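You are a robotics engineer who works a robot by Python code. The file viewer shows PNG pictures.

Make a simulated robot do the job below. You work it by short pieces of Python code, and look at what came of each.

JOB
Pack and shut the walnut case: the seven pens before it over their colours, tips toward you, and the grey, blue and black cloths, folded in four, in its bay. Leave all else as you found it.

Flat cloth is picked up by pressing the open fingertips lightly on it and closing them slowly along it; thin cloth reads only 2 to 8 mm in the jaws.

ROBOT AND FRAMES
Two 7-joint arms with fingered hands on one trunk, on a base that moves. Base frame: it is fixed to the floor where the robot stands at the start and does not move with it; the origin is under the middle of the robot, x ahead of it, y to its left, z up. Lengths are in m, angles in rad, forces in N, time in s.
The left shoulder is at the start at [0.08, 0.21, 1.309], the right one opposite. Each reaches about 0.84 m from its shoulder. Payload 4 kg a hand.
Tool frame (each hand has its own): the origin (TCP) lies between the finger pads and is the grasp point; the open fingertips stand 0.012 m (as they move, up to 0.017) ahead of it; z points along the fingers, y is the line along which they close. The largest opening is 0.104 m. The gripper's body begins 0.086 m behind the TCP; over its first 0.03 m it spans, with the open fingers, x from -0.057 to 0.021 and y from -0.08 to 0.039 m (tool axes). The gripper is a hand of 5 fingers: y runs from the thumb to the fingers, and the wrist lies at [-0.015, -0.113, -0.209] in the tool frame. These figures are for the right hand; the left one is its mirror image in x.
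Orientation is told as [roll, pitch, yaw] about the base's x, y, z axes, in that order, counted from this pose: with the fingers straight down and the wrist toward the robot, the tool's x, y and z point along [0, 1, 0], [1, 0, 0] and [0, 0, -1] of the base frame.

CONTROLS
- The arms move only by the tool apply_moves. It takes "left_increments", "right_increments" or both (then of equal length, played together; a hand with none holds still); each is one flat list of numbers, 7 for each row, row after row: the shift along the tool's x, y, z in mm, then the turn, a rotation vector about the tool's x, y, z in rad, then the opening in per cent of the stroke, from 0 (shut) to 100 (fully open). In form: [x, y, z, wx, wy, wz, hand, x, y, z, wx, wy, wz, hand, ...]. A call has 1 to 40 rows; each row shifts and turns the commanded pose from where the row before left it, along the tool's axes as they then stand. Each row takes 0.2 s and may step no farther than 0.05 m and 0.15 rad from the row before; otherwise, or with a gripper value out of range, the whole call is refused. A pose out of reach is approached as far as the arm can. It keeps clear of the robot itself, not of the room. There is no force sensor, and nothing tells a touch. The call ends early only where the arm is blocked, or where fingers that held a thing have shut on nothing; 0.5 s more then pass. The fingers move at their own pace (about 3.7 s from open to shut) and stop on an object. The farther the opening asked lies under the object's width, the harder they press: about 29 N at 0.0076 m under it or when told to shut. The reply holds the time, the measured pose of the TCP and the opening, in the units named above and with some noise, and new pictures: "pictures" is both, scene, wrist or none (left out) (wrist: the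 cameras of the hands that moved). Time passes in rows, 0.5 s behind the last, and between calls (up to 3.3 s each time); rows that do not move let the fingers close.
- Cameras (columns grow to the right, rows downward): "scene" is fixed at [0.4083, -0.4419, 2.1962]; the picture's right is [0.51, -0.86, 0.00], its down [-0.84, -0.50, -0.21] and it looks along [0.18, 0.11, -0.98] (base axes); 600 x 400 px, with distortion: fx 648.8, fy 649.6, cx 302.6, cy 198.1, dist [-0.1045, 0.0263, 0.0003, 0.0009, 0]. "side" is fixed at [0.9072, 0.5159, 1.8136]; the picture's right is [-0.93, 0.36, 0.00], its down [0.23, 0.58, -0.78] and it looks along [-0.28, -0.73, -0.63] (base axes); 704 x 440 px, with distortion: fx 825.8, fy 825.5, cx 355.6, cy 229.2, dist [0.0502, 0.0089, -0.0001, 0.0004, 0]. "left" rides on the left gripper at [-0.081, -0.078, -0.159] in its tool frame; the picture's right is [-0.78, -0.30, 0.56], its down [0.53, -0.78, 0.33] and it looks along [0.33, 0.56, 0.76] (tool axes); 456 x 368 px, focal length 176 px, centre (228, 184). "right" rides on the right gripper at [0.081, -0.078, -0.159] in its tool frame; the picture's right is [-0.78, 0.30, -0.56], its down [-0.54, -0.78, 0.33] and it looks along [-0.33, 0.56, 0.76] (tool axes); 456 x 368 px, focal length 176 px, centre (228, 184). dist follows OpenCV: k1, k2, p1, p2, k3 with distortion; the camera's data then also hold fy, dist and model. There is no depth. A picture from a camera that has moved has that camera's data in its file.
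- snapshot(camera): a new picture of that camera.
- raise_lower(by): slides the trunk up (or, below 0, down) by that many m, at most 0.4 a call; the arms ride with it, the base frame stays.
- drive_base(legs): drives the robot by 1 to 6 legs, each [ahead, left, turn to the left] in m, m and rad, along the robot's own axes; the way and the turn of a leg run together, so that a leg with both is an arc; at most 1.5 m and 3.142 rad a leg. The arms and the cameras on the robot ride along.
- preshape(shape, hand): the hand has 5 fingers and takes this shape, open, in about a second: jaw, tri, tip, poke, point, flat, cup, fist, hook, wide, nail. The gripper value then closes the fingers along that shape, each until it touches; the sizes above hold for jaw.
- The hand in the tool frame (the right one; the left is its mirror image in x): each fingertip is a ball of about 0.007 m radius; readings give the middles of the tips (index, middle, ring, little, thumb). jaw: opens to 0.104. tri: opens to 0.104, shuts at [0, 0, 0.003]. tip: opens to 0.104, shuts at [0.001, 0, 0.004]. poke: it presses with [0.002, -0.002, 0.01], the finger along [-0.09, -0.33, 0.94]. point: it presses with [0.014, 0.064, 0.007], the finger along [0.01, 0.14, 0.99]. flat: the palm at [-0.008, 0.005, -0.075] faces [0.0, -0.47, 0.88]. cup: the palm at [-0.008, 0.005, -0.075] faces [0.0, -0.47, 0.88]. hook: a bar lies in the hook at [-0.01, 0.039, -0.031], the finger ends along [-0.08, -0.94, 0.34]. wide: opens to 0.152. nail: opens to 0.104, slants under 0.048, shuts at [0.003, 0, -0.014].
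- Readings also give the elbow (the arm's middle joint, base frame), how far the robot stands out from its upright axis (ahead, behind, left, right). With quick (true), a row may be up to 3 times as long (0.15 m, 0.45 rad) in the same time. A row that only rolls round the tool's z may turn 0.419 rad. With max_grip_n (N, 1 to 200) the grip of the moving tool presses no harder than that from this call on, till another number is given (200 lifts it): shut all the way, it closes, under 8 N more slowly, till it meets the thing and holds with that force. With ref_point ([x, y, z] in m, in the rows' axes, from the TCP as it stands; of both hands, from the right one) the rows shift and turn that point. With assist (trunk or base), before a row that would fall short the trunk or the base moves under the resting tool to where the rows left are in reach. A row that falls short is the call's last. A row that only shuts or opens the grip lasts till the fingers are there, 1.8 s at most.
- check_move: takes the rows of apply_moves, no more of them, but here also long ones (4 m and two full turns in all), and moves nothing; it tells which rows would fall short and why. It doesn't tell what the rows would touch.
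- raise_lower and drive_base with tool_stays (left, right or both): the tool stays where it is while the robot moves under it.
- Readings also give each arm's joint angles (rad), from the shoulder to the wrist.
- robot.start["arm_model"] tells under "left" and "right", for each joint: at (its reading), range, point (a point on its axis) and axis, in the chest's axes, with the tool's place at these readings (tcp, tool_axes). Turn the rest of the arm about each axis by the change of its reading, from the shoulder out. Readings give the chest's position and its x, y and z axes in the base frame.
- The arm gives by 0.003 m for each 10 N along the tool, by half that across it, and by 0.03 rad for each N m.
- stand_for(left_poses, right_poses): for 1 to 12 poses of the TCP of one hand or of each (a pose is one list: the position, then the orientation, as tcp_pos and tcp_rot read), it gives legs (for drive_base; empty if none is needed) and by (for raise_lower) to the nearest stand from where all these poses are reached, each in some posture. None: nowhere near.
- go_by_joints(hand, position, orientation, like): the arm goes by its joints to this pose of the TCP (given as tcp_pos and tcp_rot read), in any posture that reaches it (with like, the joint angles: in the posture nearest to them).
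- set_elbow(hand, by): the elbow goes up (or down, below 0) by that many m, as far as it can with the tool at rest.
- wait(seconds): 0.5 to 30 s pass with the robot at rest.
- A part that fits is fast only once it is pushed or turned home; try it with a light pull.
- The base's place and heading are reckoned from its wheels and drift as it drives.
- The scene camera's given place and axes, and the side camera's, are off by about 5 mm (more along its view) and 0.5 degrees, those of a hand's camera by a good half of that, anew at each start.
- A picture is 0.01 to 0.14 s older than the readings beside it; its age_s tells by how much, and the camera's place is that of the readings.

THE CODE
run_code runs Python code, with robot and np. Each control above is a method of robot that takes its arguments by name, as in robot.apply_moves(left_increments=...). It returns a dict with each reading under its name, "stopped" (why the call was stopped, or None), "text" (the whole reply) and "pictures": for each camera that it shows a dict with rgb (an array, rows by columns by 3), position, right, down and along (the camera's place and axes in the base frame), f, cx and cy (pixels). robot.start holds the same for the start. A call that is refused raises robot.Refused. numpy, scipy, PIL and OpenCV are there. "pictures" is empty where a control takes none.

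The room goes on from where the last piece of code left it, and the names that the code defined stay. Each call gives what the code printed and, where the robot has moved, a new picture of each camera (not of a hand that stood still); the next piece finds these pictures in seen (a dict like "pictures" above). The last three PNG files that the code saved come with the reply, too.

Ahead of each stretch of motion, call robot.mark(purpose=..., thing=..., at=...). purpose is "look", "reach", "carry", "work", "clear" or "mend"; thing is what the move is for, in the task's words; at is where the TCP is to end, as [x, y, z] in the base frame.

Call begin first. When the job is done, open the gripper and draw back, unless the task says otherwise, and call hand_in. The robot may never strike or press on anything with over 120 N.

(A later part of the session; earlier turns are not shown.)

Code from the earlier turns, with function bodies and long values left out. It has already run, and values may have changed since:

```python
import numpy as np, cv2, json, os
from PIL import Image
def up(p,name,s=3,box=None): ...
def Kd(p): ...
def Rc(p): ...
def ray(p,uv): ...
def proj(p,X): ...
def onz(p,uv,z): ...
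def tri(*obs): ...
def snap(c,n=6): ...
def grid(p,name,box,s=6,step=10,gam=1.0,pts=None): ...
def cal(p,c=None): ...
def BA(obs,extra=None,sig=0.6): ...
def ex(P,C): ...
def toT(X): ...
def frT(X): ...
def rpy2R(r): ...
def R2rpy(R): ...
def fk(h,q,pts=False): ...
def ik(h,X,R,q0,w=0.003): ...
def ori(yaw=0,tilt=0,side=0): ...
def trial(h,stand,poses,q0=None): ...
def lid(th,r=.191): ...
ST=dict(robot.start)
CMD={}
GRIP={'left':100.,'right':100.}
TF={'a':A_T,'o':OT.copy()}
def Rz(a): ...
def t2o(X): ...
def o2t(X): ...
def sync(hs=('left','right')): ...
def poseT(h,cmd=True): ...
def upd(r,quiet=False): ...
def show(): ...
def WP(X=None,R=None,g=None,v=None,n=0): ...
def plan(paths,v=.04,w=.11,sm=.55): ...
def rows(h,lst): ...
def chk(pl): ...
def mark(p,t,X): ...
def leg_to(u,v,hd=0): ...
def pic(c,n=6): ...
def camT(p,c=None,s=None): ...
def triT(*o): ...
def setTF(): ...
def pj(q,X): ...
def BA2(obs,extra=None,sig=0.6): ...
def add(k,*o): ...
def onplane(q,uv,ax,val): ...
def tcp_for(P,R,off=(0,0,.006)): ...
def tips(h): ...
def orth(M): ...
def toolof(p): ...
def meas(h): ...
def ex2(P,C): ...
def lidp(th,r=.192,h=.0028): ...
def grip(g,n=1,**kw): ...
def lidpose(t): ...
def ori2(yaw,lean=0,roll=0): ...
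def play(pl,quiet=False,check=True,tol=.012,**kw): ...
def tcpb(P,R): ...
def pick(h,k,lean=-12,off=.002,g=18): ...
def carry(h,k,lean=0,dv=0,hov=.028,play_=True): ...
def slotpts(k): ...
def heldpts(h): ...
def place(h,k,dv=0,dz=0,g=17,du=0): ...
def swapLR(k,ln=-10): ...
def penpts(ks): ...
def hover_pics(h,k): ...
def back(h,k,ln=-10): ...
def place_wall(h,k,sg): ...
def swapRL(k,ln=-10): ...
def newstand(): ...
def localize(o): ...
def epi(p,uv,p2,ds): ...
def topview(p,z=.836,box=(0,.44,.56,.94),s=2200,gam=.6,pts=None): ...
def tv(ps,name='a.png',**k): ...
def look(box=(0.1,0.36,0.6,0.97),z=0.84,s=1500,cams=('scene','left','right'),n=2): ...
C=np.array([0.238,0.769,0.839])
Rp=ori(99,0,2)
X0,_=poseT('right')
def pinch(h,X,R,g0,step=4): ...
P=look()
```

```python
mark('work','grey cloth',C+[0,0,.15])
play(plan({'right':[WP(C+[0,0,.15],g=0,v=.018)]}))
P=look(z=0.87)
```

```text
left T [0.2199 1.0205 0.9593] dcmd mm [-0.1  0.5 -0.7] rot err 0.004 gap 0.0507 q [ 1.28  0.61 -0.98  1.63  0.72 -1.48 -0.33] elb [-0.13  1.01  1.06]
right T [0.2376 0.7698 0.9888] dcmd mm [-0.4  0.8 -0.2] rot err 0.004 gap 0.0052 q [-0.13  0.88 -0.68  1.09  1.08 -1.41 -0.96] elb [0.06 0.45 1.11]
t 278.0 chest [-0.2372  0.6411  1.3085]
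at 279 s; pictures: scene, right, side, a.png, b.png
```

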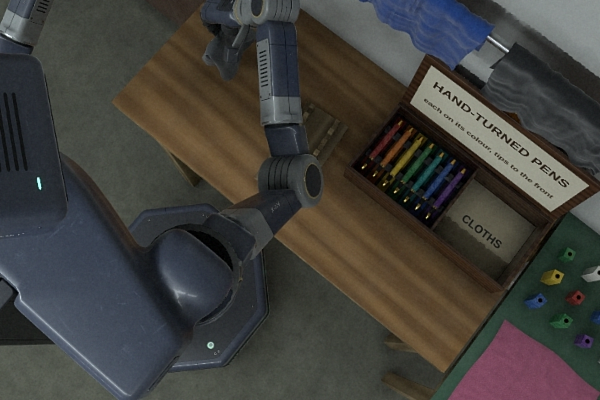

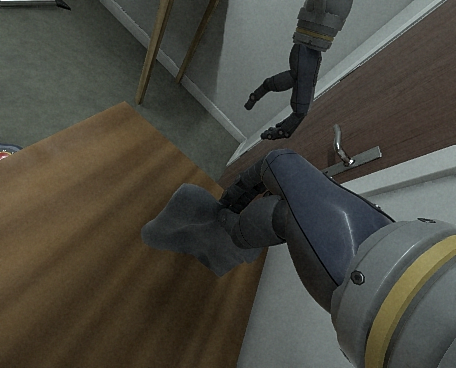

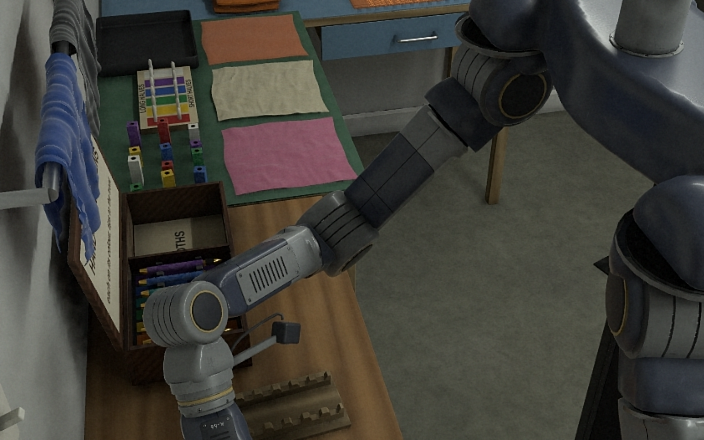

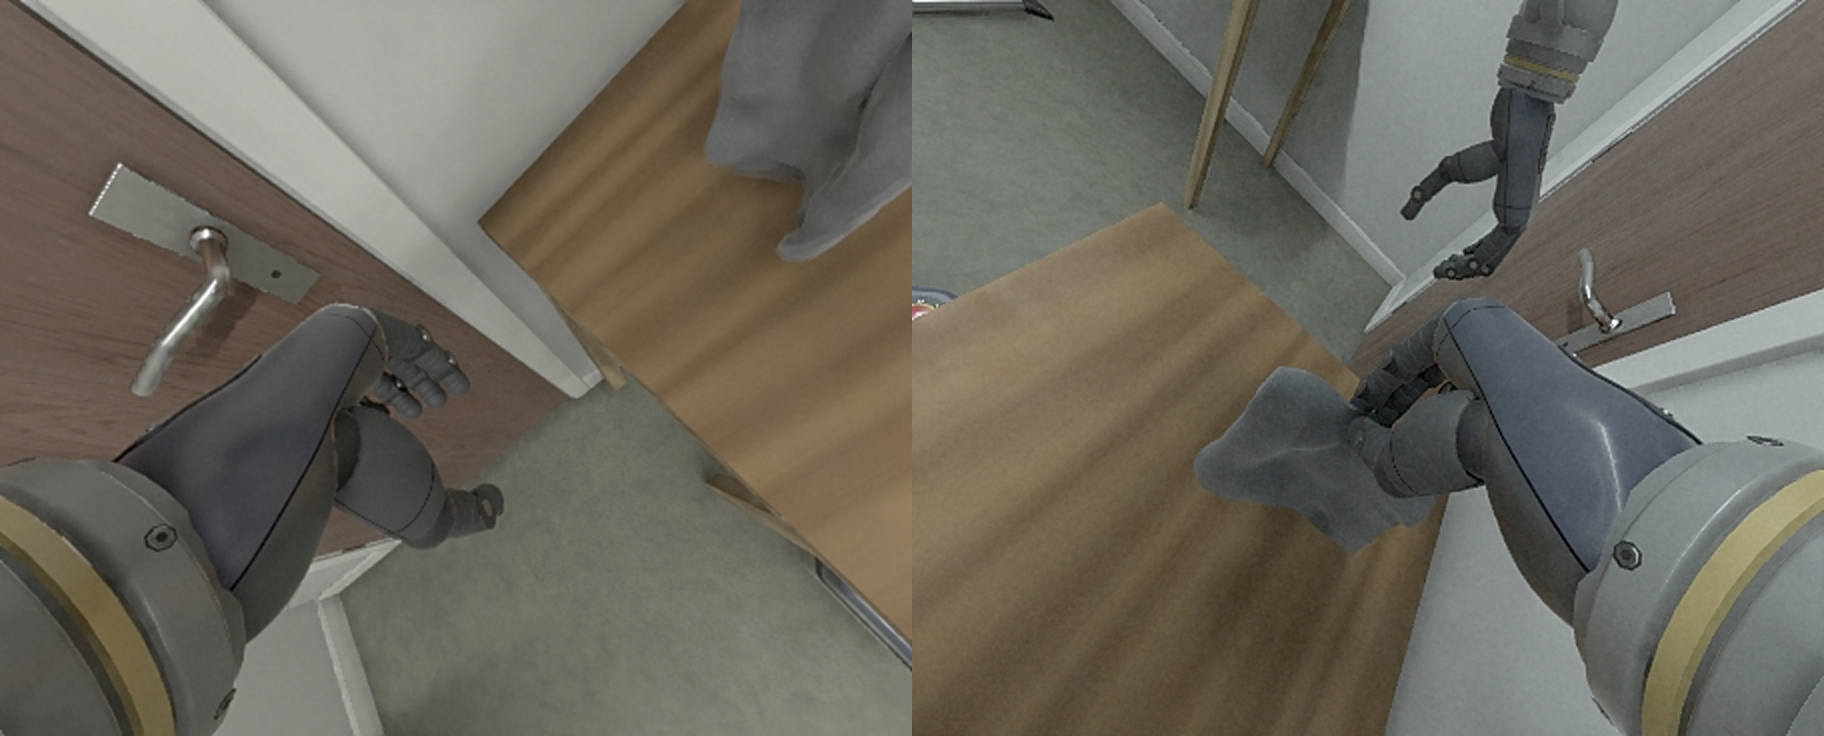

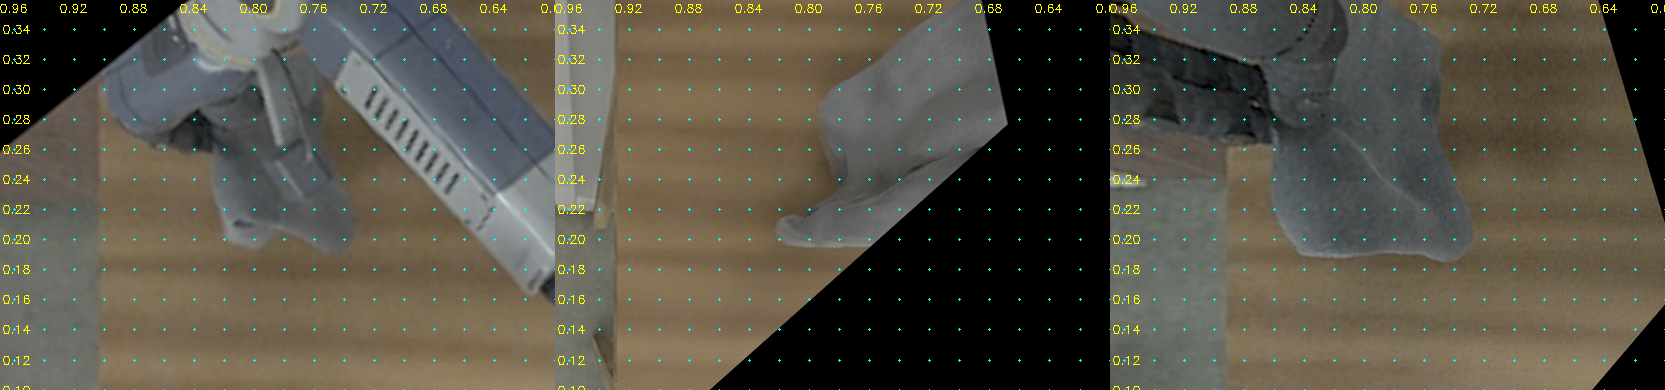

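```python
VB=0.111
mark('carry','grey cloth',[0.325,VB,0.868])
pl=plan({'right':[WP([0.235,0.62,1.04],ori(72,8),g=0),WP([0.21,0.42,1.06],ori(35,15)),WP([0.14,0.22,1.03],ori(5,15)),WP([0.125,0.125,1.0],ori(0,12),v=.03),WP([0.17,VB,0.985],v=.02),WP([0.255,VB,0.955],ori(0,8),v=.018)]},v=.035)
chk(pl)
q=trial('right',np.array([-0.2372,0.641,1.3085]),[(X,R) for X,R,g in pl['right'][::4]],np.array(ST['right_joint angles']))
```

```text
30 rows: every row is in reach
right fingertips at the last pose, as now bent (base frame): [[0.768, -0.661, 0.952], [0.764, -0.676, 0.953], [0.756, -0.692, 0.955], [0.755, -0.707, 0.967], [0.756, -0.665, 0.955]]
right [0.238 0.76  0.992] err 0.0000 [-0.1   0.87 -0.7   1.12  1.08 -1.41 -0.93] elbow [0.06 0.44 1.11] wrist [0.27 0.64 1.2 ]
right [0.235 0.637 1.034] err 0.0001 [ 0.25  0.64 -0.68  1.68  0.82 -1.54 -0.65] elbow [-0.    0.38  1.06] wrist [0.19 0.52 1.24]
right [0.221 0.507 1.051] err 0.0000 [ 0.57  0.38 -0.55  2.01  0.68 -1.61 -0.63] elbow [-0.08  0.37  1.02] wrist [0.12 0.41 1.24]
right [0.195 0.378 1.054] err 0.0000 [ 0.84  0.21 -0.34  2.13  0.7  -1.62 -0.72] elbow [-0.13  0.39  1.01] wrist [0.05 0.31 1.23]
right [0.151 0.251 1.035] err 0.0000 [ 1.08  0.19 -0.12  2.03  0.79 -1.64 -0.83] elbow [-0.14  0.4   1.01] wrist [-0.01  0.22  1.21]
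right [0.128 0.138 1.004] err 0.0000 [ 1.19  0.35 -0.03  1.72  0.79 -1.63 -0.94] elbow [-0.13  0.35  1.02] wrist [-0.03  0.12  1.18]
right [0.187 0.111 0.979] err 0.0000 [ 1.1   0.47 -0.07  1.48  0.73 -1.46 -0.92] elbow [-0.11  0.33  1.03] wrist [0.04 0.1  1.16]
right [0.25  0.111 0.957] err 0.0000 [ 0.98  0.58 -0.12  1.27  0.66 -1.31 -0.85] elbow [-0.08  0.31  1.05] wrist [0.11 0.1  1.15]
at 279 s; pictures: scene, side
```

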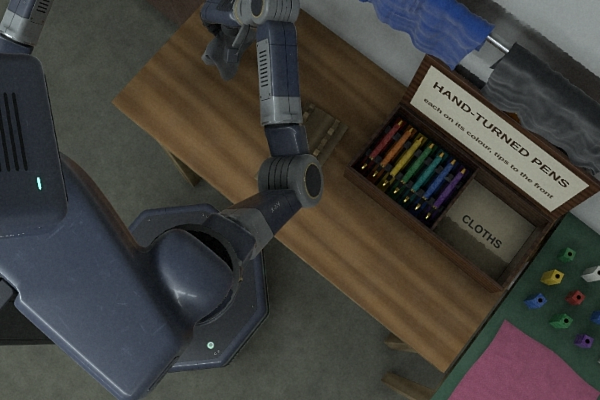

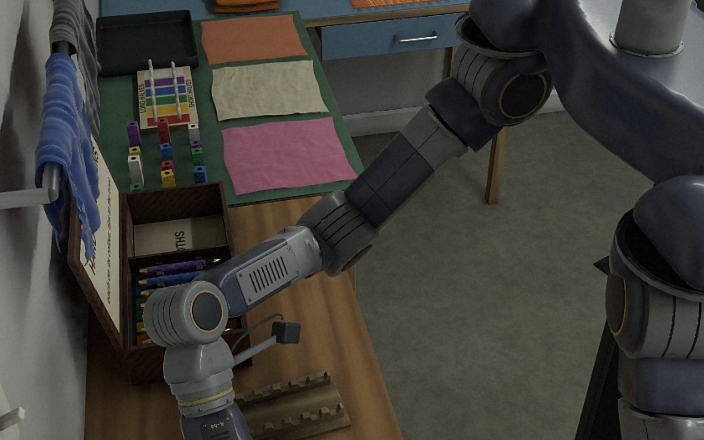

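```python
pl=plan({'right':[WP([0.235,0.62,1.04],ori(72,8),g=0),WP([0.21,0.42,1.065],ori(35,15)),WP([0.14,0.22,1.045],ori(5,15)),WP([0.125,0.125,1.0],ori(0,12),v=.03),WP([0.17,VB,0.985],v=.02),WP([0.25,VB,0.955],ori(0,8),v=.018)]},v=.035)
play(pl)
def lookbay(n=2):
    P={c:pic(c,n) for c in ('scene','side','right')}
    g=lambda im,s:cv2.resize((255*(im/255.)**.6).astype(np.uint8),None,fx=s,fy=s,interpolation=cv2.INTER_CUBIC)
    Image.fromarray(np.hstack([g(P['scene']['rgb'][150:330,400:580],4),g(P['side']['rgb'][120:300,100:280],4)])).save('a.png')
    Image.fromarray(g(P['right']['rgb'],2.5)).save('b.png'); return P
P=lookbay()
```

```text
left T [0.2199 1.0193 0.9599] dcmd mm [-0.1 -0.7 -0.1] rot err 0.006 gap 0.0507 q [ 1.28  0.61 -0.98  1.63  0.72 -1.48 -0.33] elb [-0.13  1.01  1.06]
right T [0.2496 0.1113 0.9547] dcmd mm [-0.4  0.3 -0.3] rot err 0.004 gap 0.0044 q [ 0.98  0.56 -0.12  1.29  0.65 -1.32 -0.85] elb [-0.08  0.31  1.04]
t 286.5 chest [-0.2379  0.6392  1.3083]
at 287 s; pictures: scene, right, side, a.png, b.png
```

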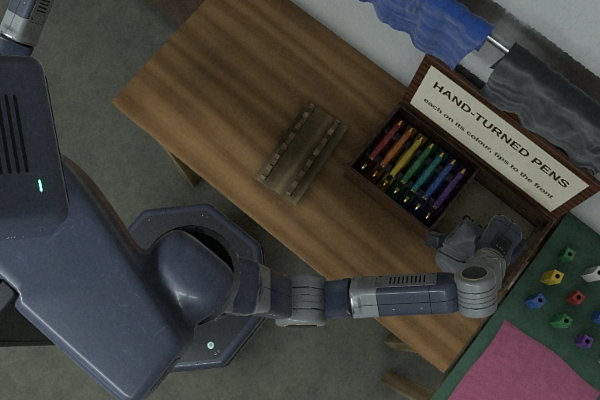

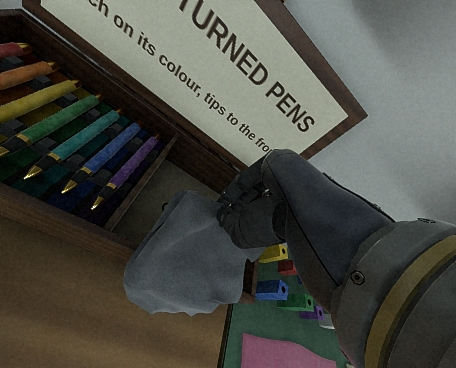

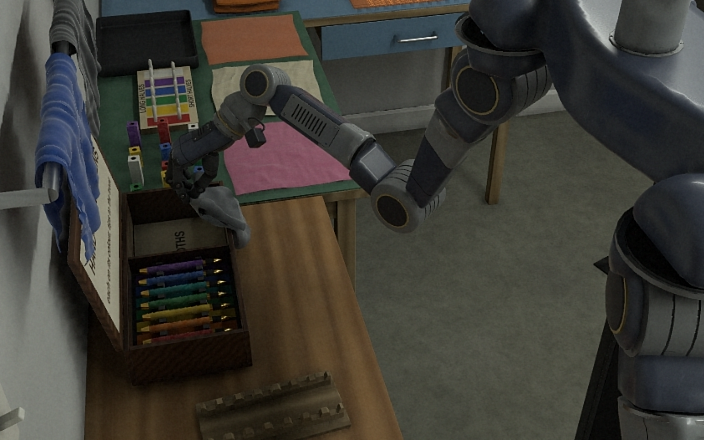

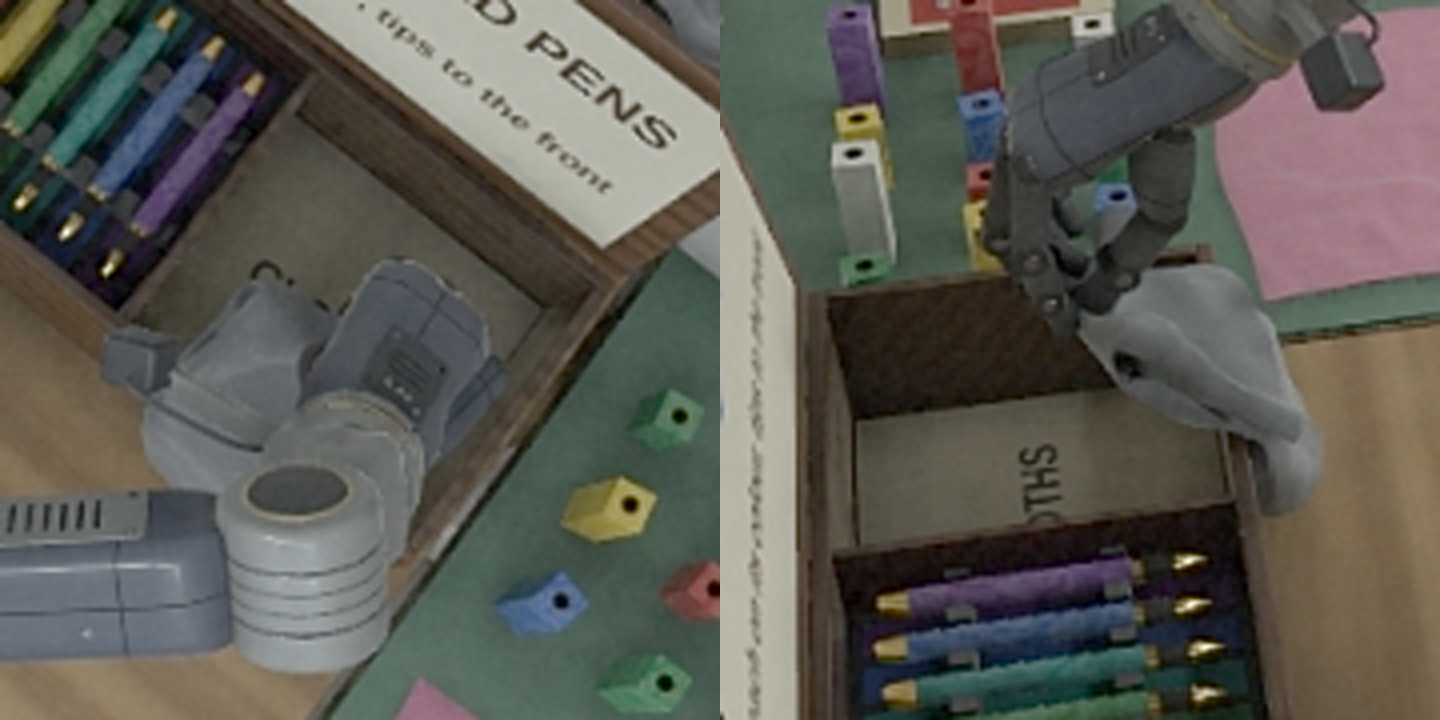

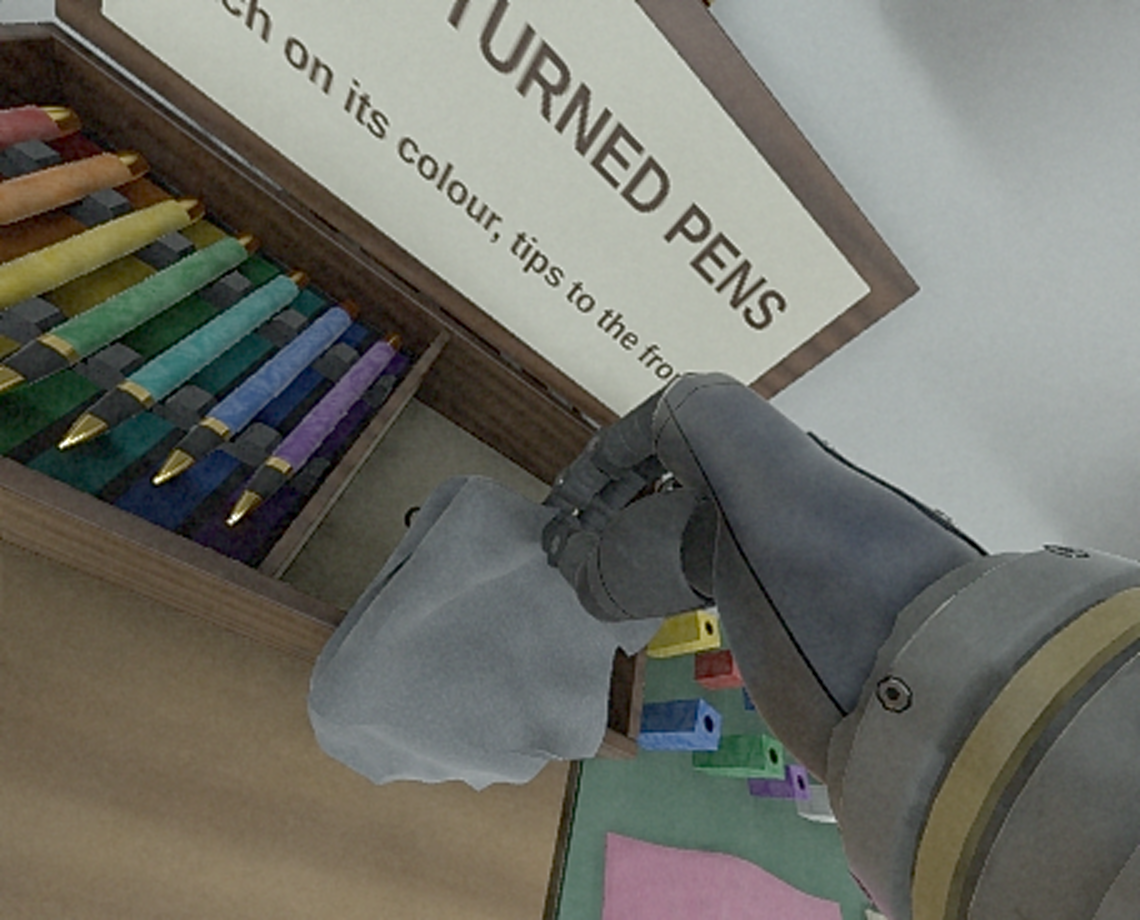

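```python
play(plan({'right':[WP([0.295,VB,0.925],ori(0,8),g=0,v=.016),WP([0.326,VB,0.89],ori(0,6),v=.012),WP([0.326,VB,0.864],v=.008)]}))
P=lookbay()
```

```text
left T [0.2198 1.0195 0.9598] dcmd mm [-0.2 -0.5 -0.2] rot err 0.005 gap 0.0507 q [ 1.28  0.61 -0.98  1.63  0.72 -1.47 -0.33] elb [-0.13  1.01  1.06]
right T [0.3256 0.1119 0.8638] dcmd mm [-0.4  0.9 -0.2] rot err 0.005 gap 0.0039 q [ 0.82  0.71 -0.13  0.77  0.68 -0.96 -0.95] elb [-0.04  0.3   1.07]
t 289.7 chest [-0.238   0.6395  1.3083]
at 290 s; pictures: scene, right, side, a.png, b.png
```

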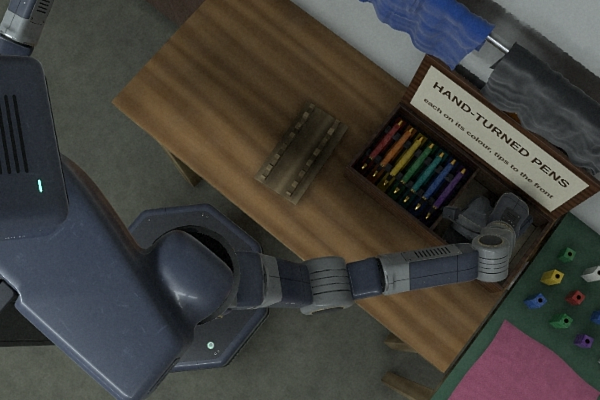

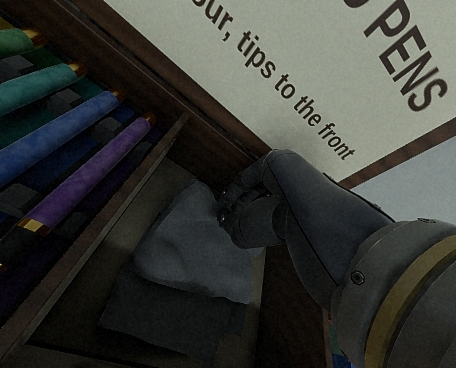

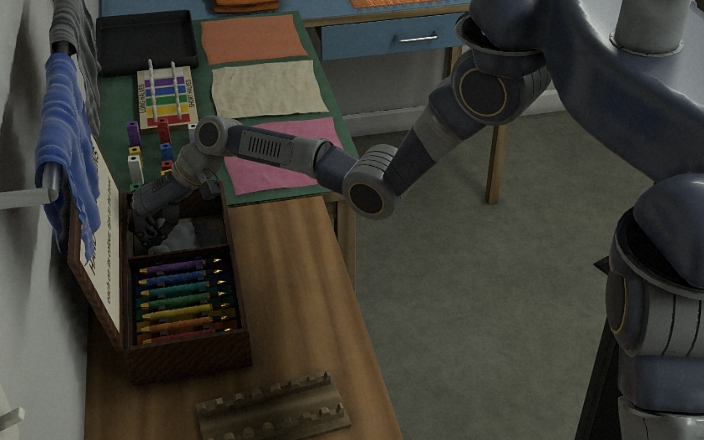

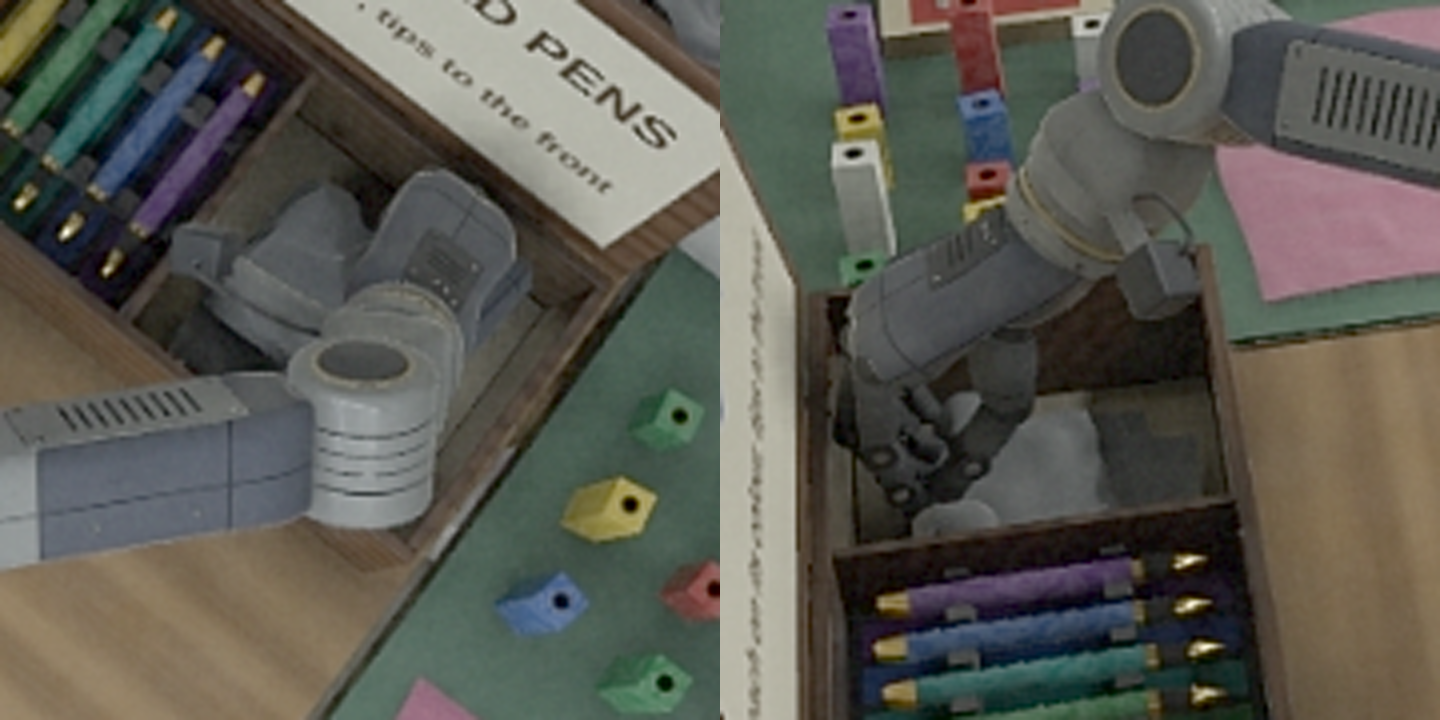

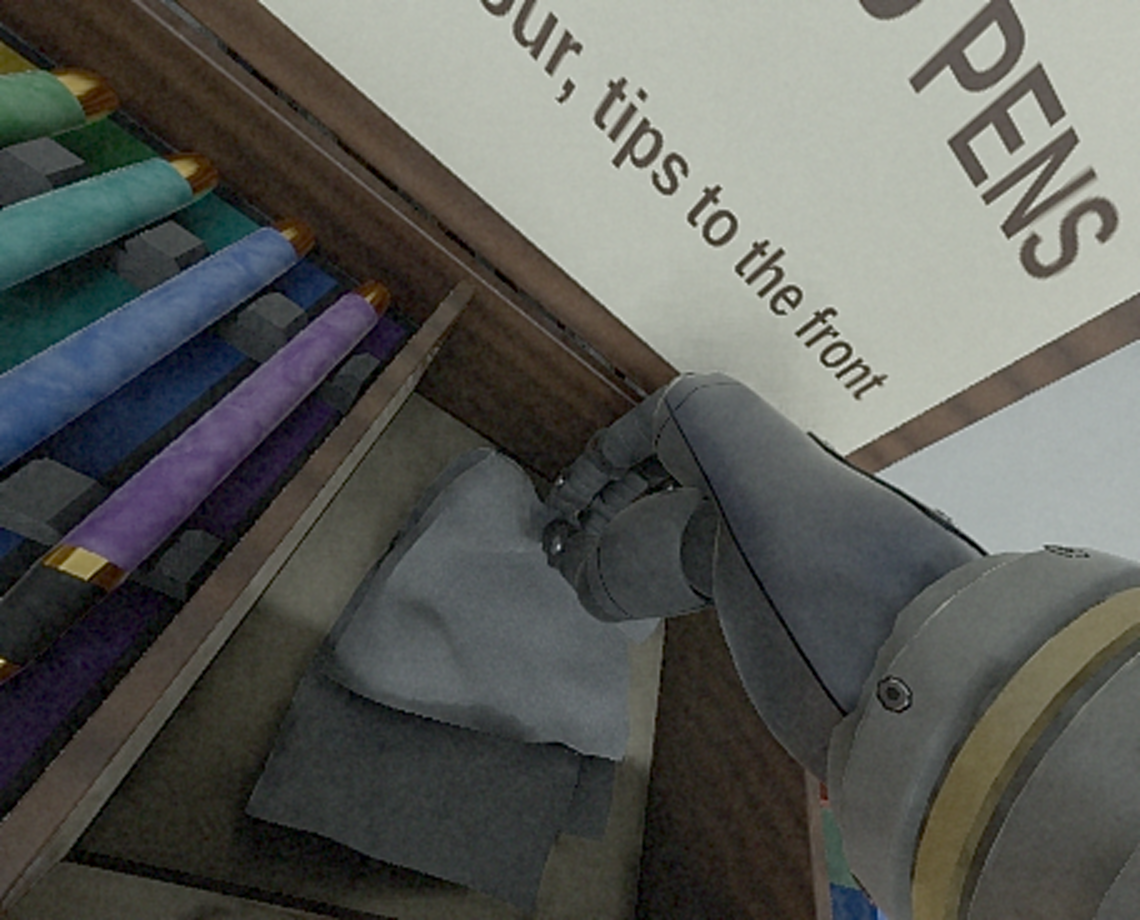

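```python
P={c:pic(c,8) for c in ('scene','side','right')}
ims=[topview(P[c],z=z,box=(0.19,0.385,0.01,0.21),s=2800,gam=.45) for c,z in (('right',.848),('side',.848),('scene',.848))]
Image.fromarray(np.hstack(ims)).save('a.png')
ims=[topview(P[c],z=z,box=(0.19,0.385,0.01,0.21),s=2800,gam=.45) for c,z in (('right',.862),('side',.862),('scene',.862))]
Image.fromarray(np.hstack(ims)).save('b.png')
for c in P: print(c,np.round(camT(P[c])['position'],3))
```

```text
scene [-0.124  0.279  2.191]
side [0.234 1.303 1.811]
right [0.231 0.191 1.015]
at 290 s; pictures: a.png, b.png
```

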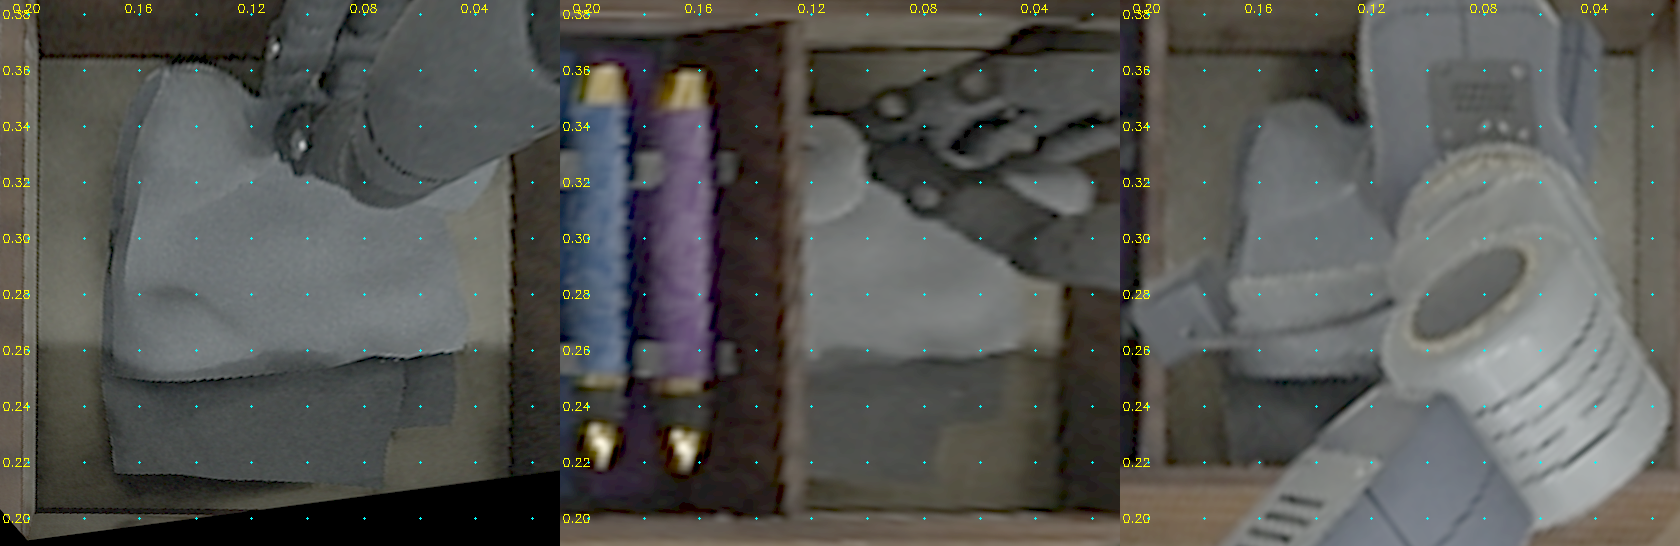

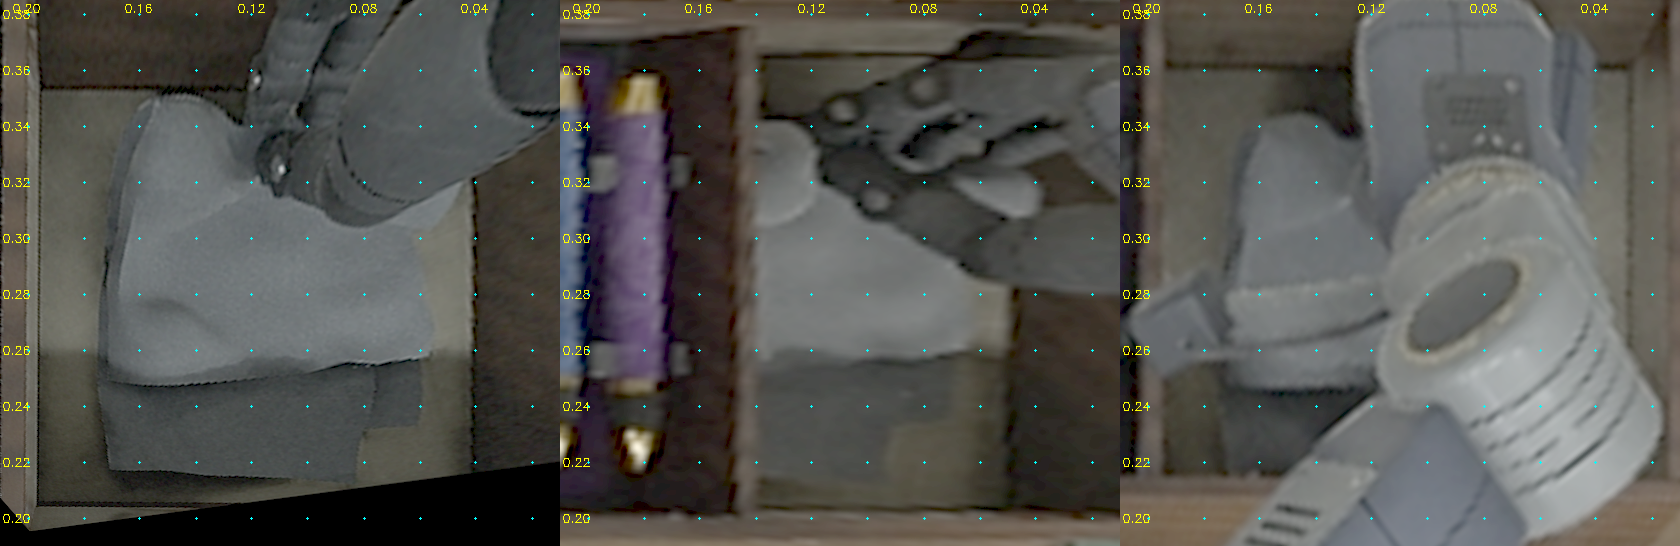

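```python
mark('work','grey cloth',[0.31,VB,0.859])
R0=ori(0,2)
seq=[(np.array([0.326,VB,0.861]),ori(0,4),0),(np.array([0.326,VB,0.859]),R0,0)]+[(np.array([0.326-0.00042*g,VB,0.859]),R0,g) for g in (8,12,16,20,24)]
try: play({'right':seq})
except RuntimeError as e: print(e)
print(tips('right').round(4))
def baytop(z=.855,n=4,name='c.png'):
    P={c:pic(c,n) for c in ('right','side','scene')}
    Image.fromarray(np.hstack([topview(P[c],z=z,box=(0.19,0.385,0.01,0.21),s=2800,gam=.45) for c in P])).save(name)
    Image.fromarray(cv2.resize((255*(P['right']['rgb']/255.)**.5).astype(np.uint8),None,fx=2.5,fy=2.5,interpolation=cv2.INTER_CUBIC)).save('b.png'); return P
P=baytop()
```

```text
left T [0.2198 1.0191 0.96  ] dcmd mm [-0.2 -0.9  0. ] rot err 0.006 gap 0.0507 q [ 1.28  0.61 -0.98  1.63  0.72 -1.48 -0.33] elb [-0.13  1.01  1.06]
right T [0.3149 0.1112 0.8579] dcmd mm [-1.   0.2 -1.1] rot err 0.004 gap 0.0268 q [ 0.83  0.72 -0.15  0.76  0.62 -1.   -0.9 ] elb [-0.04  0.29  1.07]
t 291.6 chest [-0.2379  0.639   1.3083]
[[0.3339 0.1172 0.8555]
 [0.3357 0.1017 0.8556]
 [0.3349 0.0832 0.8586]
 [0.3359 0.0678 0.8705]
 [0.2951 0.1111 0.8537]]
at 292 s; pictures: scene, right, side, c.png, b.png
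```

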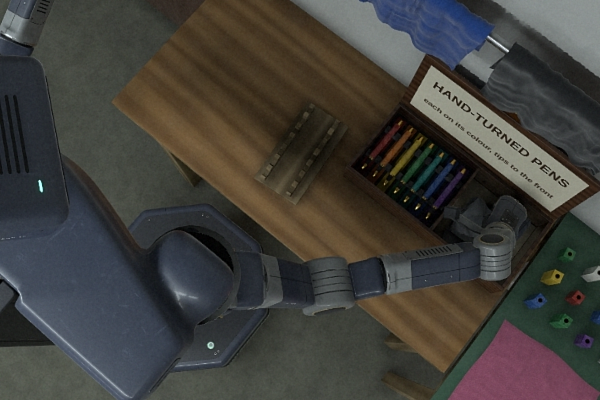

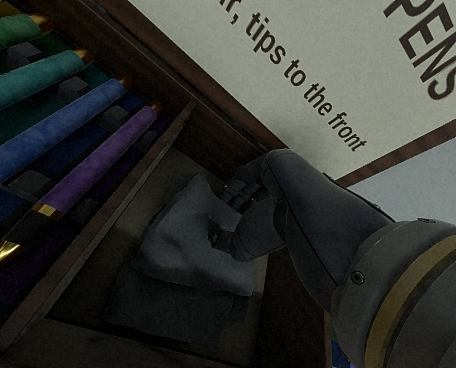

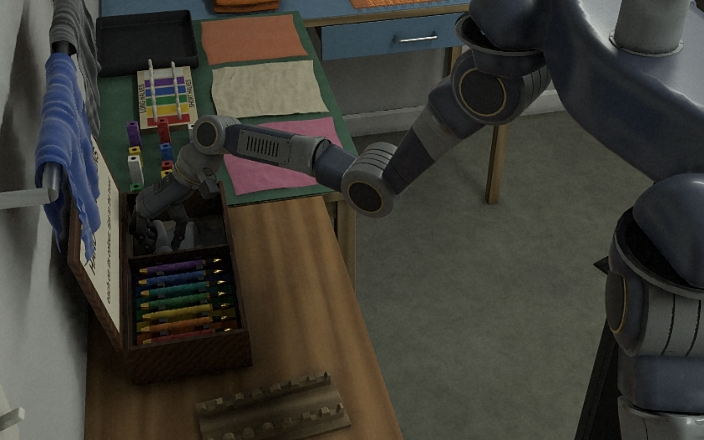

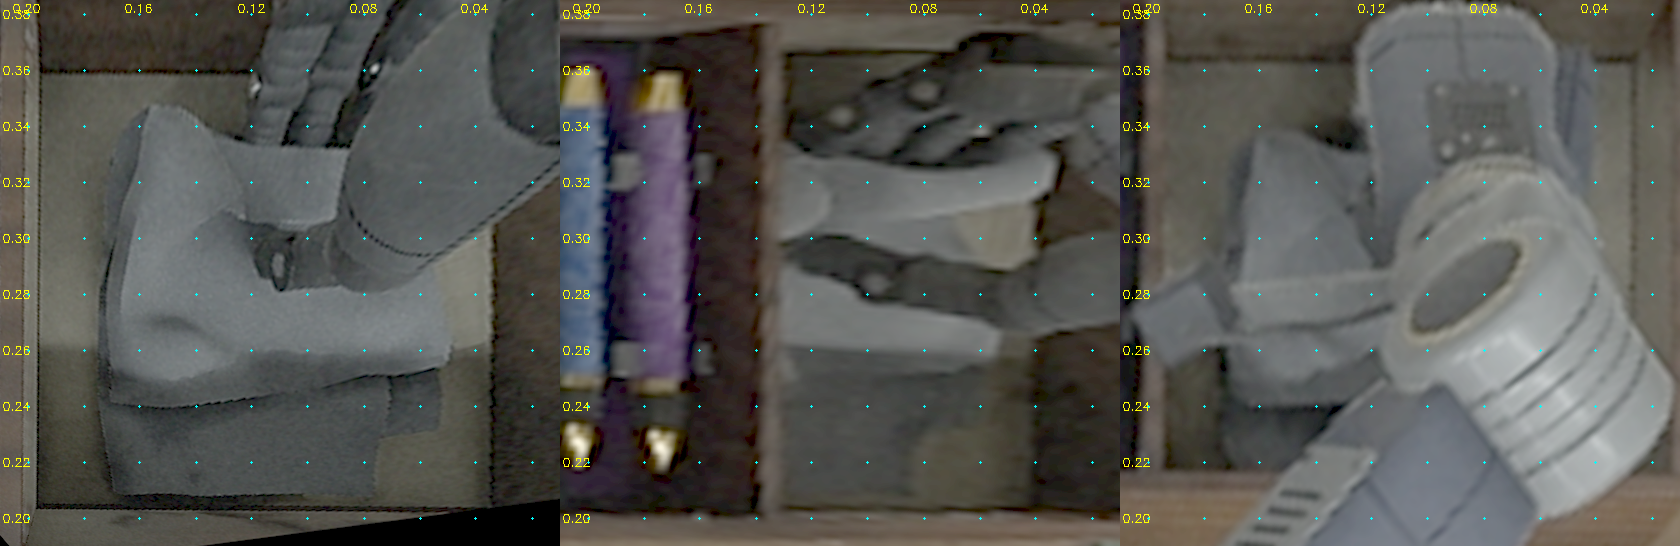

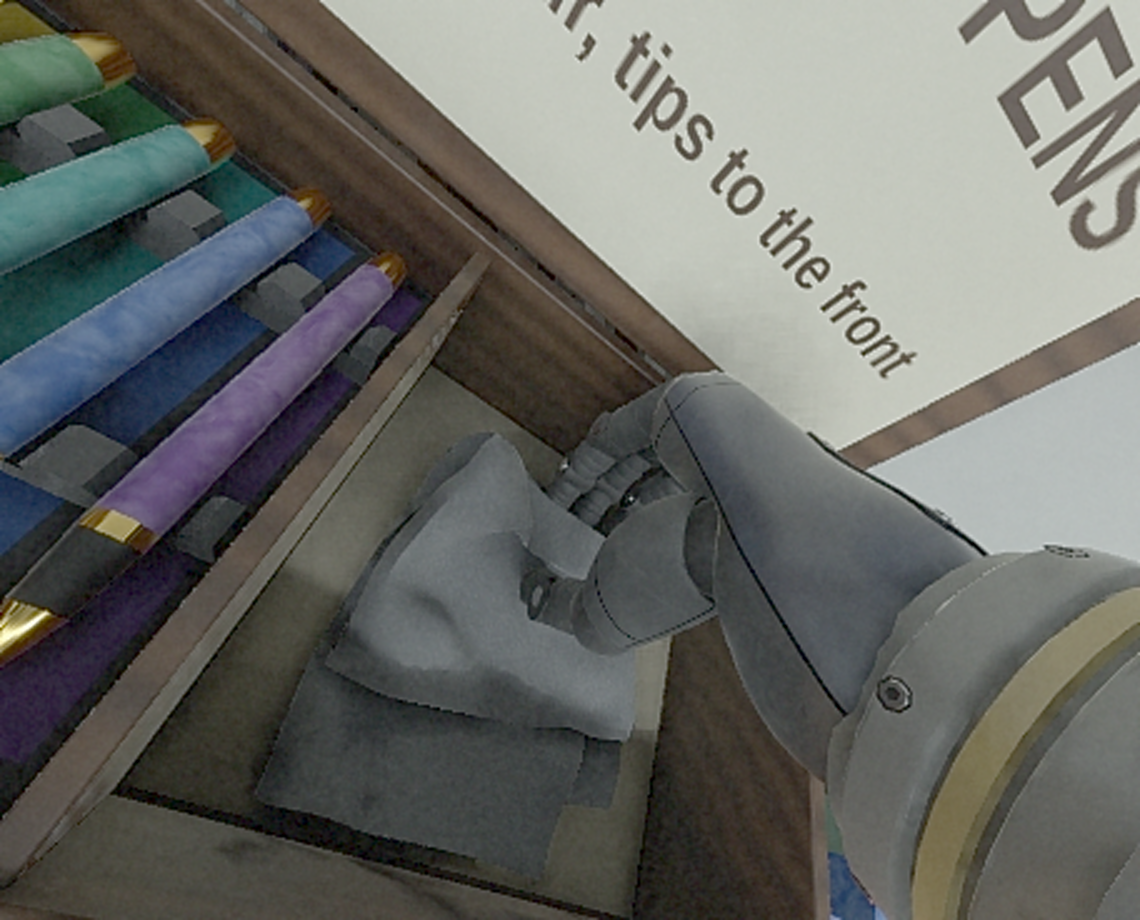

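```python
mark('work','grey cloth',[0.306,VB,0.856])
seq=[(np.array([0.316,VB,0.856]),R0,24)]+[(np.array([0.316-0.0005*(g-24),VB,0.856]),R0,g) for g in (28,32,36,40,44)]
try: play({'right':seq})
except RuntimeError as e: print(e)
print(tips('right').round(4))
P=baytop()
```

```text
left T [0.2198 1.0192 0.9599] dcmd mm [-0.2 -0.8 -0.1] rot err 0.006 gap 0.0507 q [ 1.28  0.61 -0.98  1.63  0.72 -1.48 -0.33] elb [-0.13  1.01  1.06]
right T [0.306  0.111  0.8561] dcmd mm [-0.  -0.   0.1] rot err 0.003 gap 0.046 q [ 0.86  0.7  -0.18  0.8   0.64 -1.01 -0.9 ] elb [-0.05  0.29  1.07]
t 293.2 chest [-0.2376  0.6391  1.3084]
[[0.3364 0.117  0.8527]
 [0.336  0.0999 0.8535]
 [0.3354 0.0828 0.8573]
 [0.3373 0.0685 0.8697]
 [0.2747 0.1109 0.8515]]
at 293 s; pictures: scene, right, side, c.png, b.png
```

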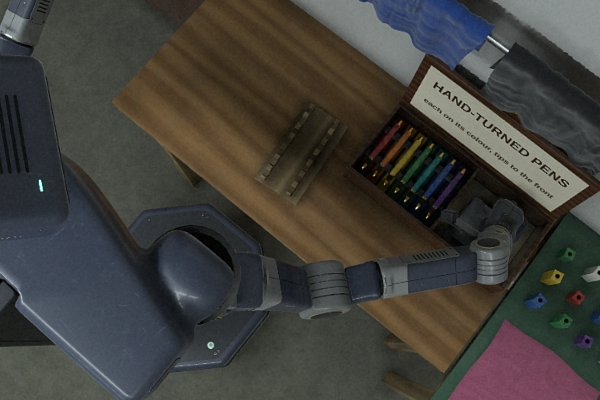

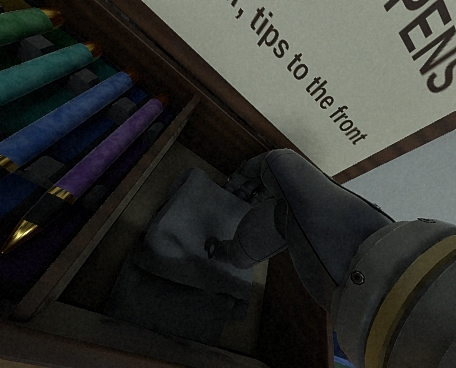

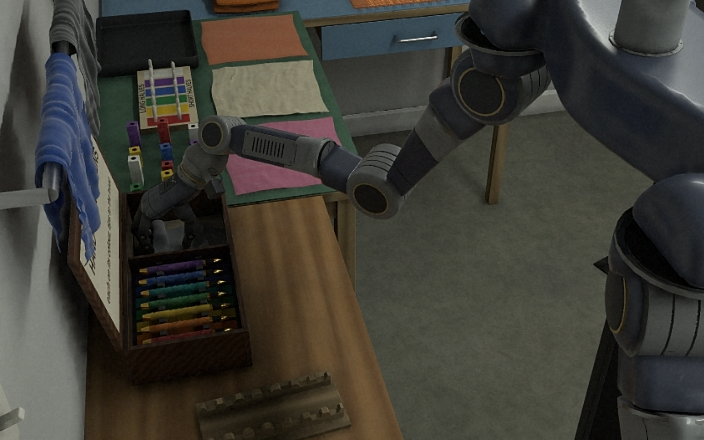

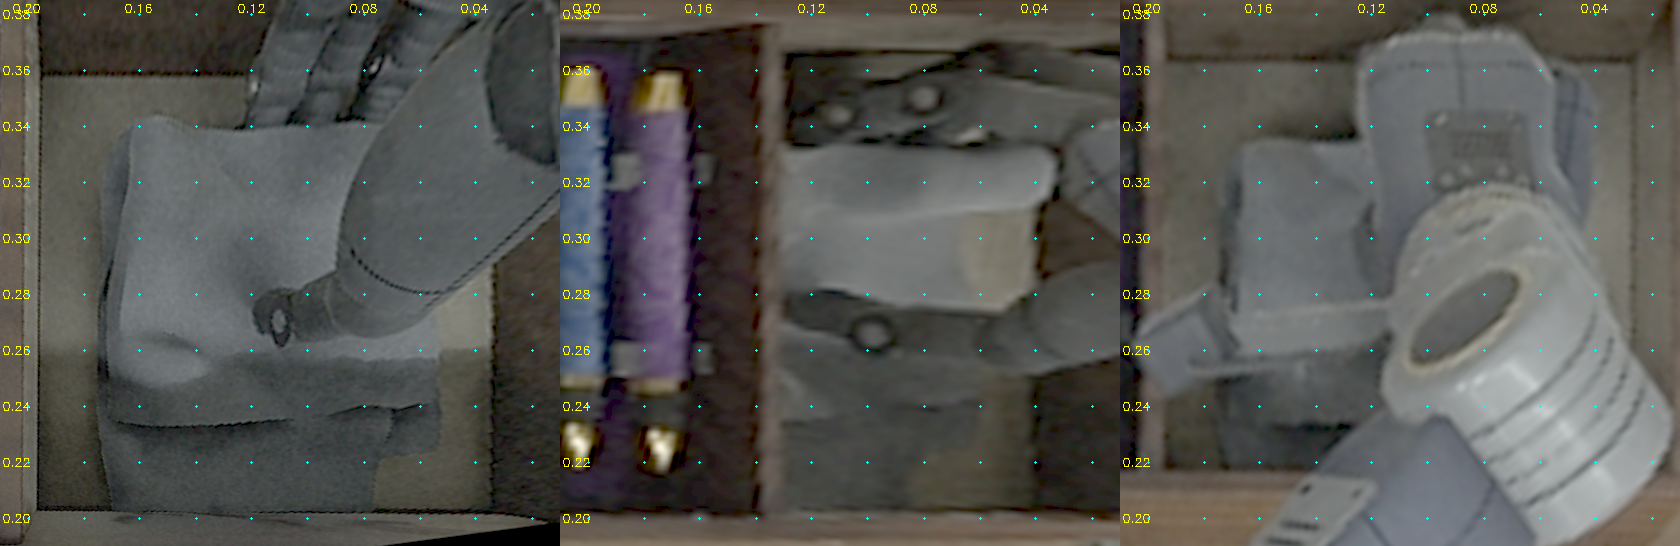

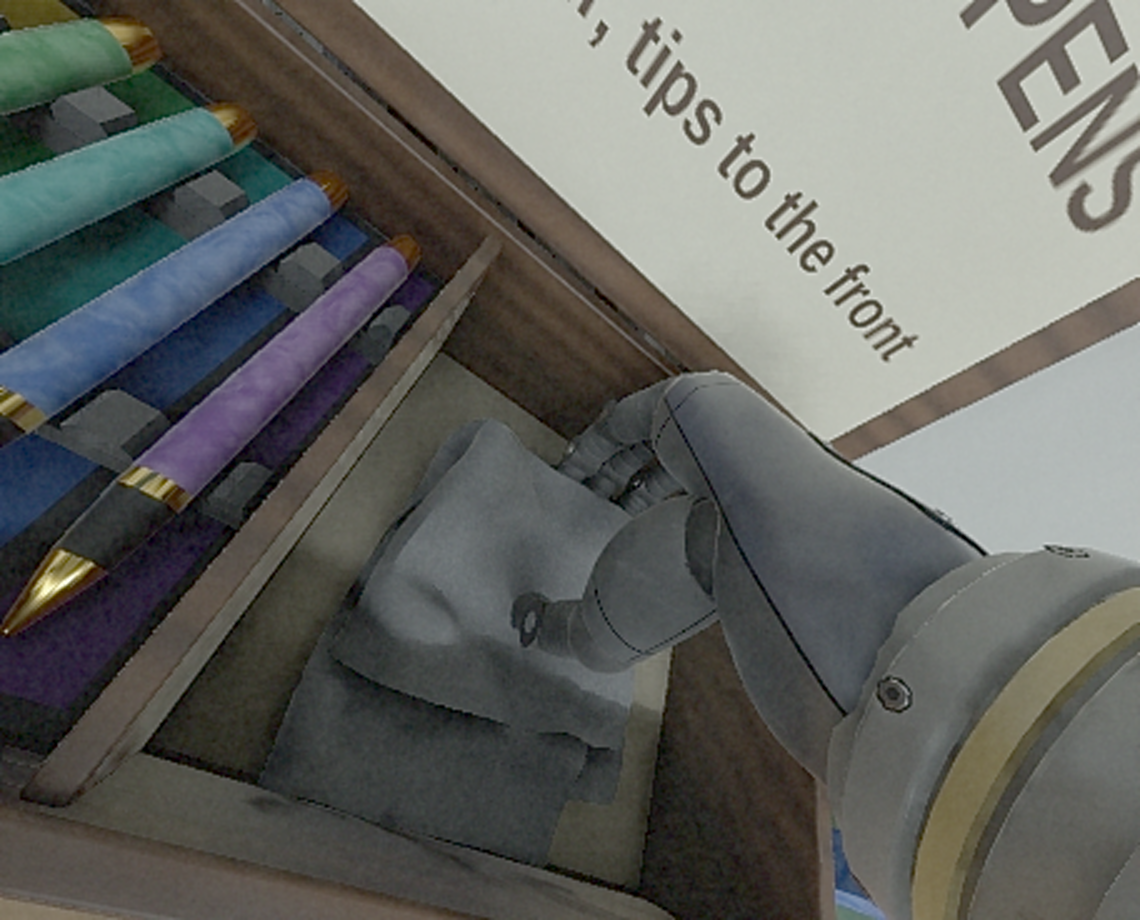

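```python
mark('work','grey cloth',[0.296,VB,0.855])
seq=[(np.array([0.306-0.0005*(g-44),VB,0.855]),R0,g) for g in (48,52,56,60,64)]
try: play({'right':seq})
except RuntimeError as e: print(e)
print(tips('right').round(4))
P=baytop()
```

```text
left T [0.2199 1.0193 0.9598] dcmd mm [-0.1 -0.7 -0.2] rot err 0.006 gap 0.0507 q [ 1.28  0.61 -0.98  1.63  0.72 -1.48 -0.33] elb [-0.13  1.01  1.06]
right T [0.296  0.1112 0.8553] dcmd mm [-0.   0.2  0.3] rot err 0.002 gap 0.0681 q [ 0.88  0.67 -0.18  0.84  0.63 -1.03 -0.9 ] elb [-0.05  0.3   1.06]
t 294.7 chest [-0.2376  0.6392  1.3084]
[[0.336  0.1178 0.8528]
 [0.3358 0.1005 0.8528]
 [0.3371 0.0832 0.8566]
 [0.3379 0.069  0.8689]
 [0.2519 0.1113 0.851 ]]
at 295 s; pictures: scene, right, side, c.png, b.png
```

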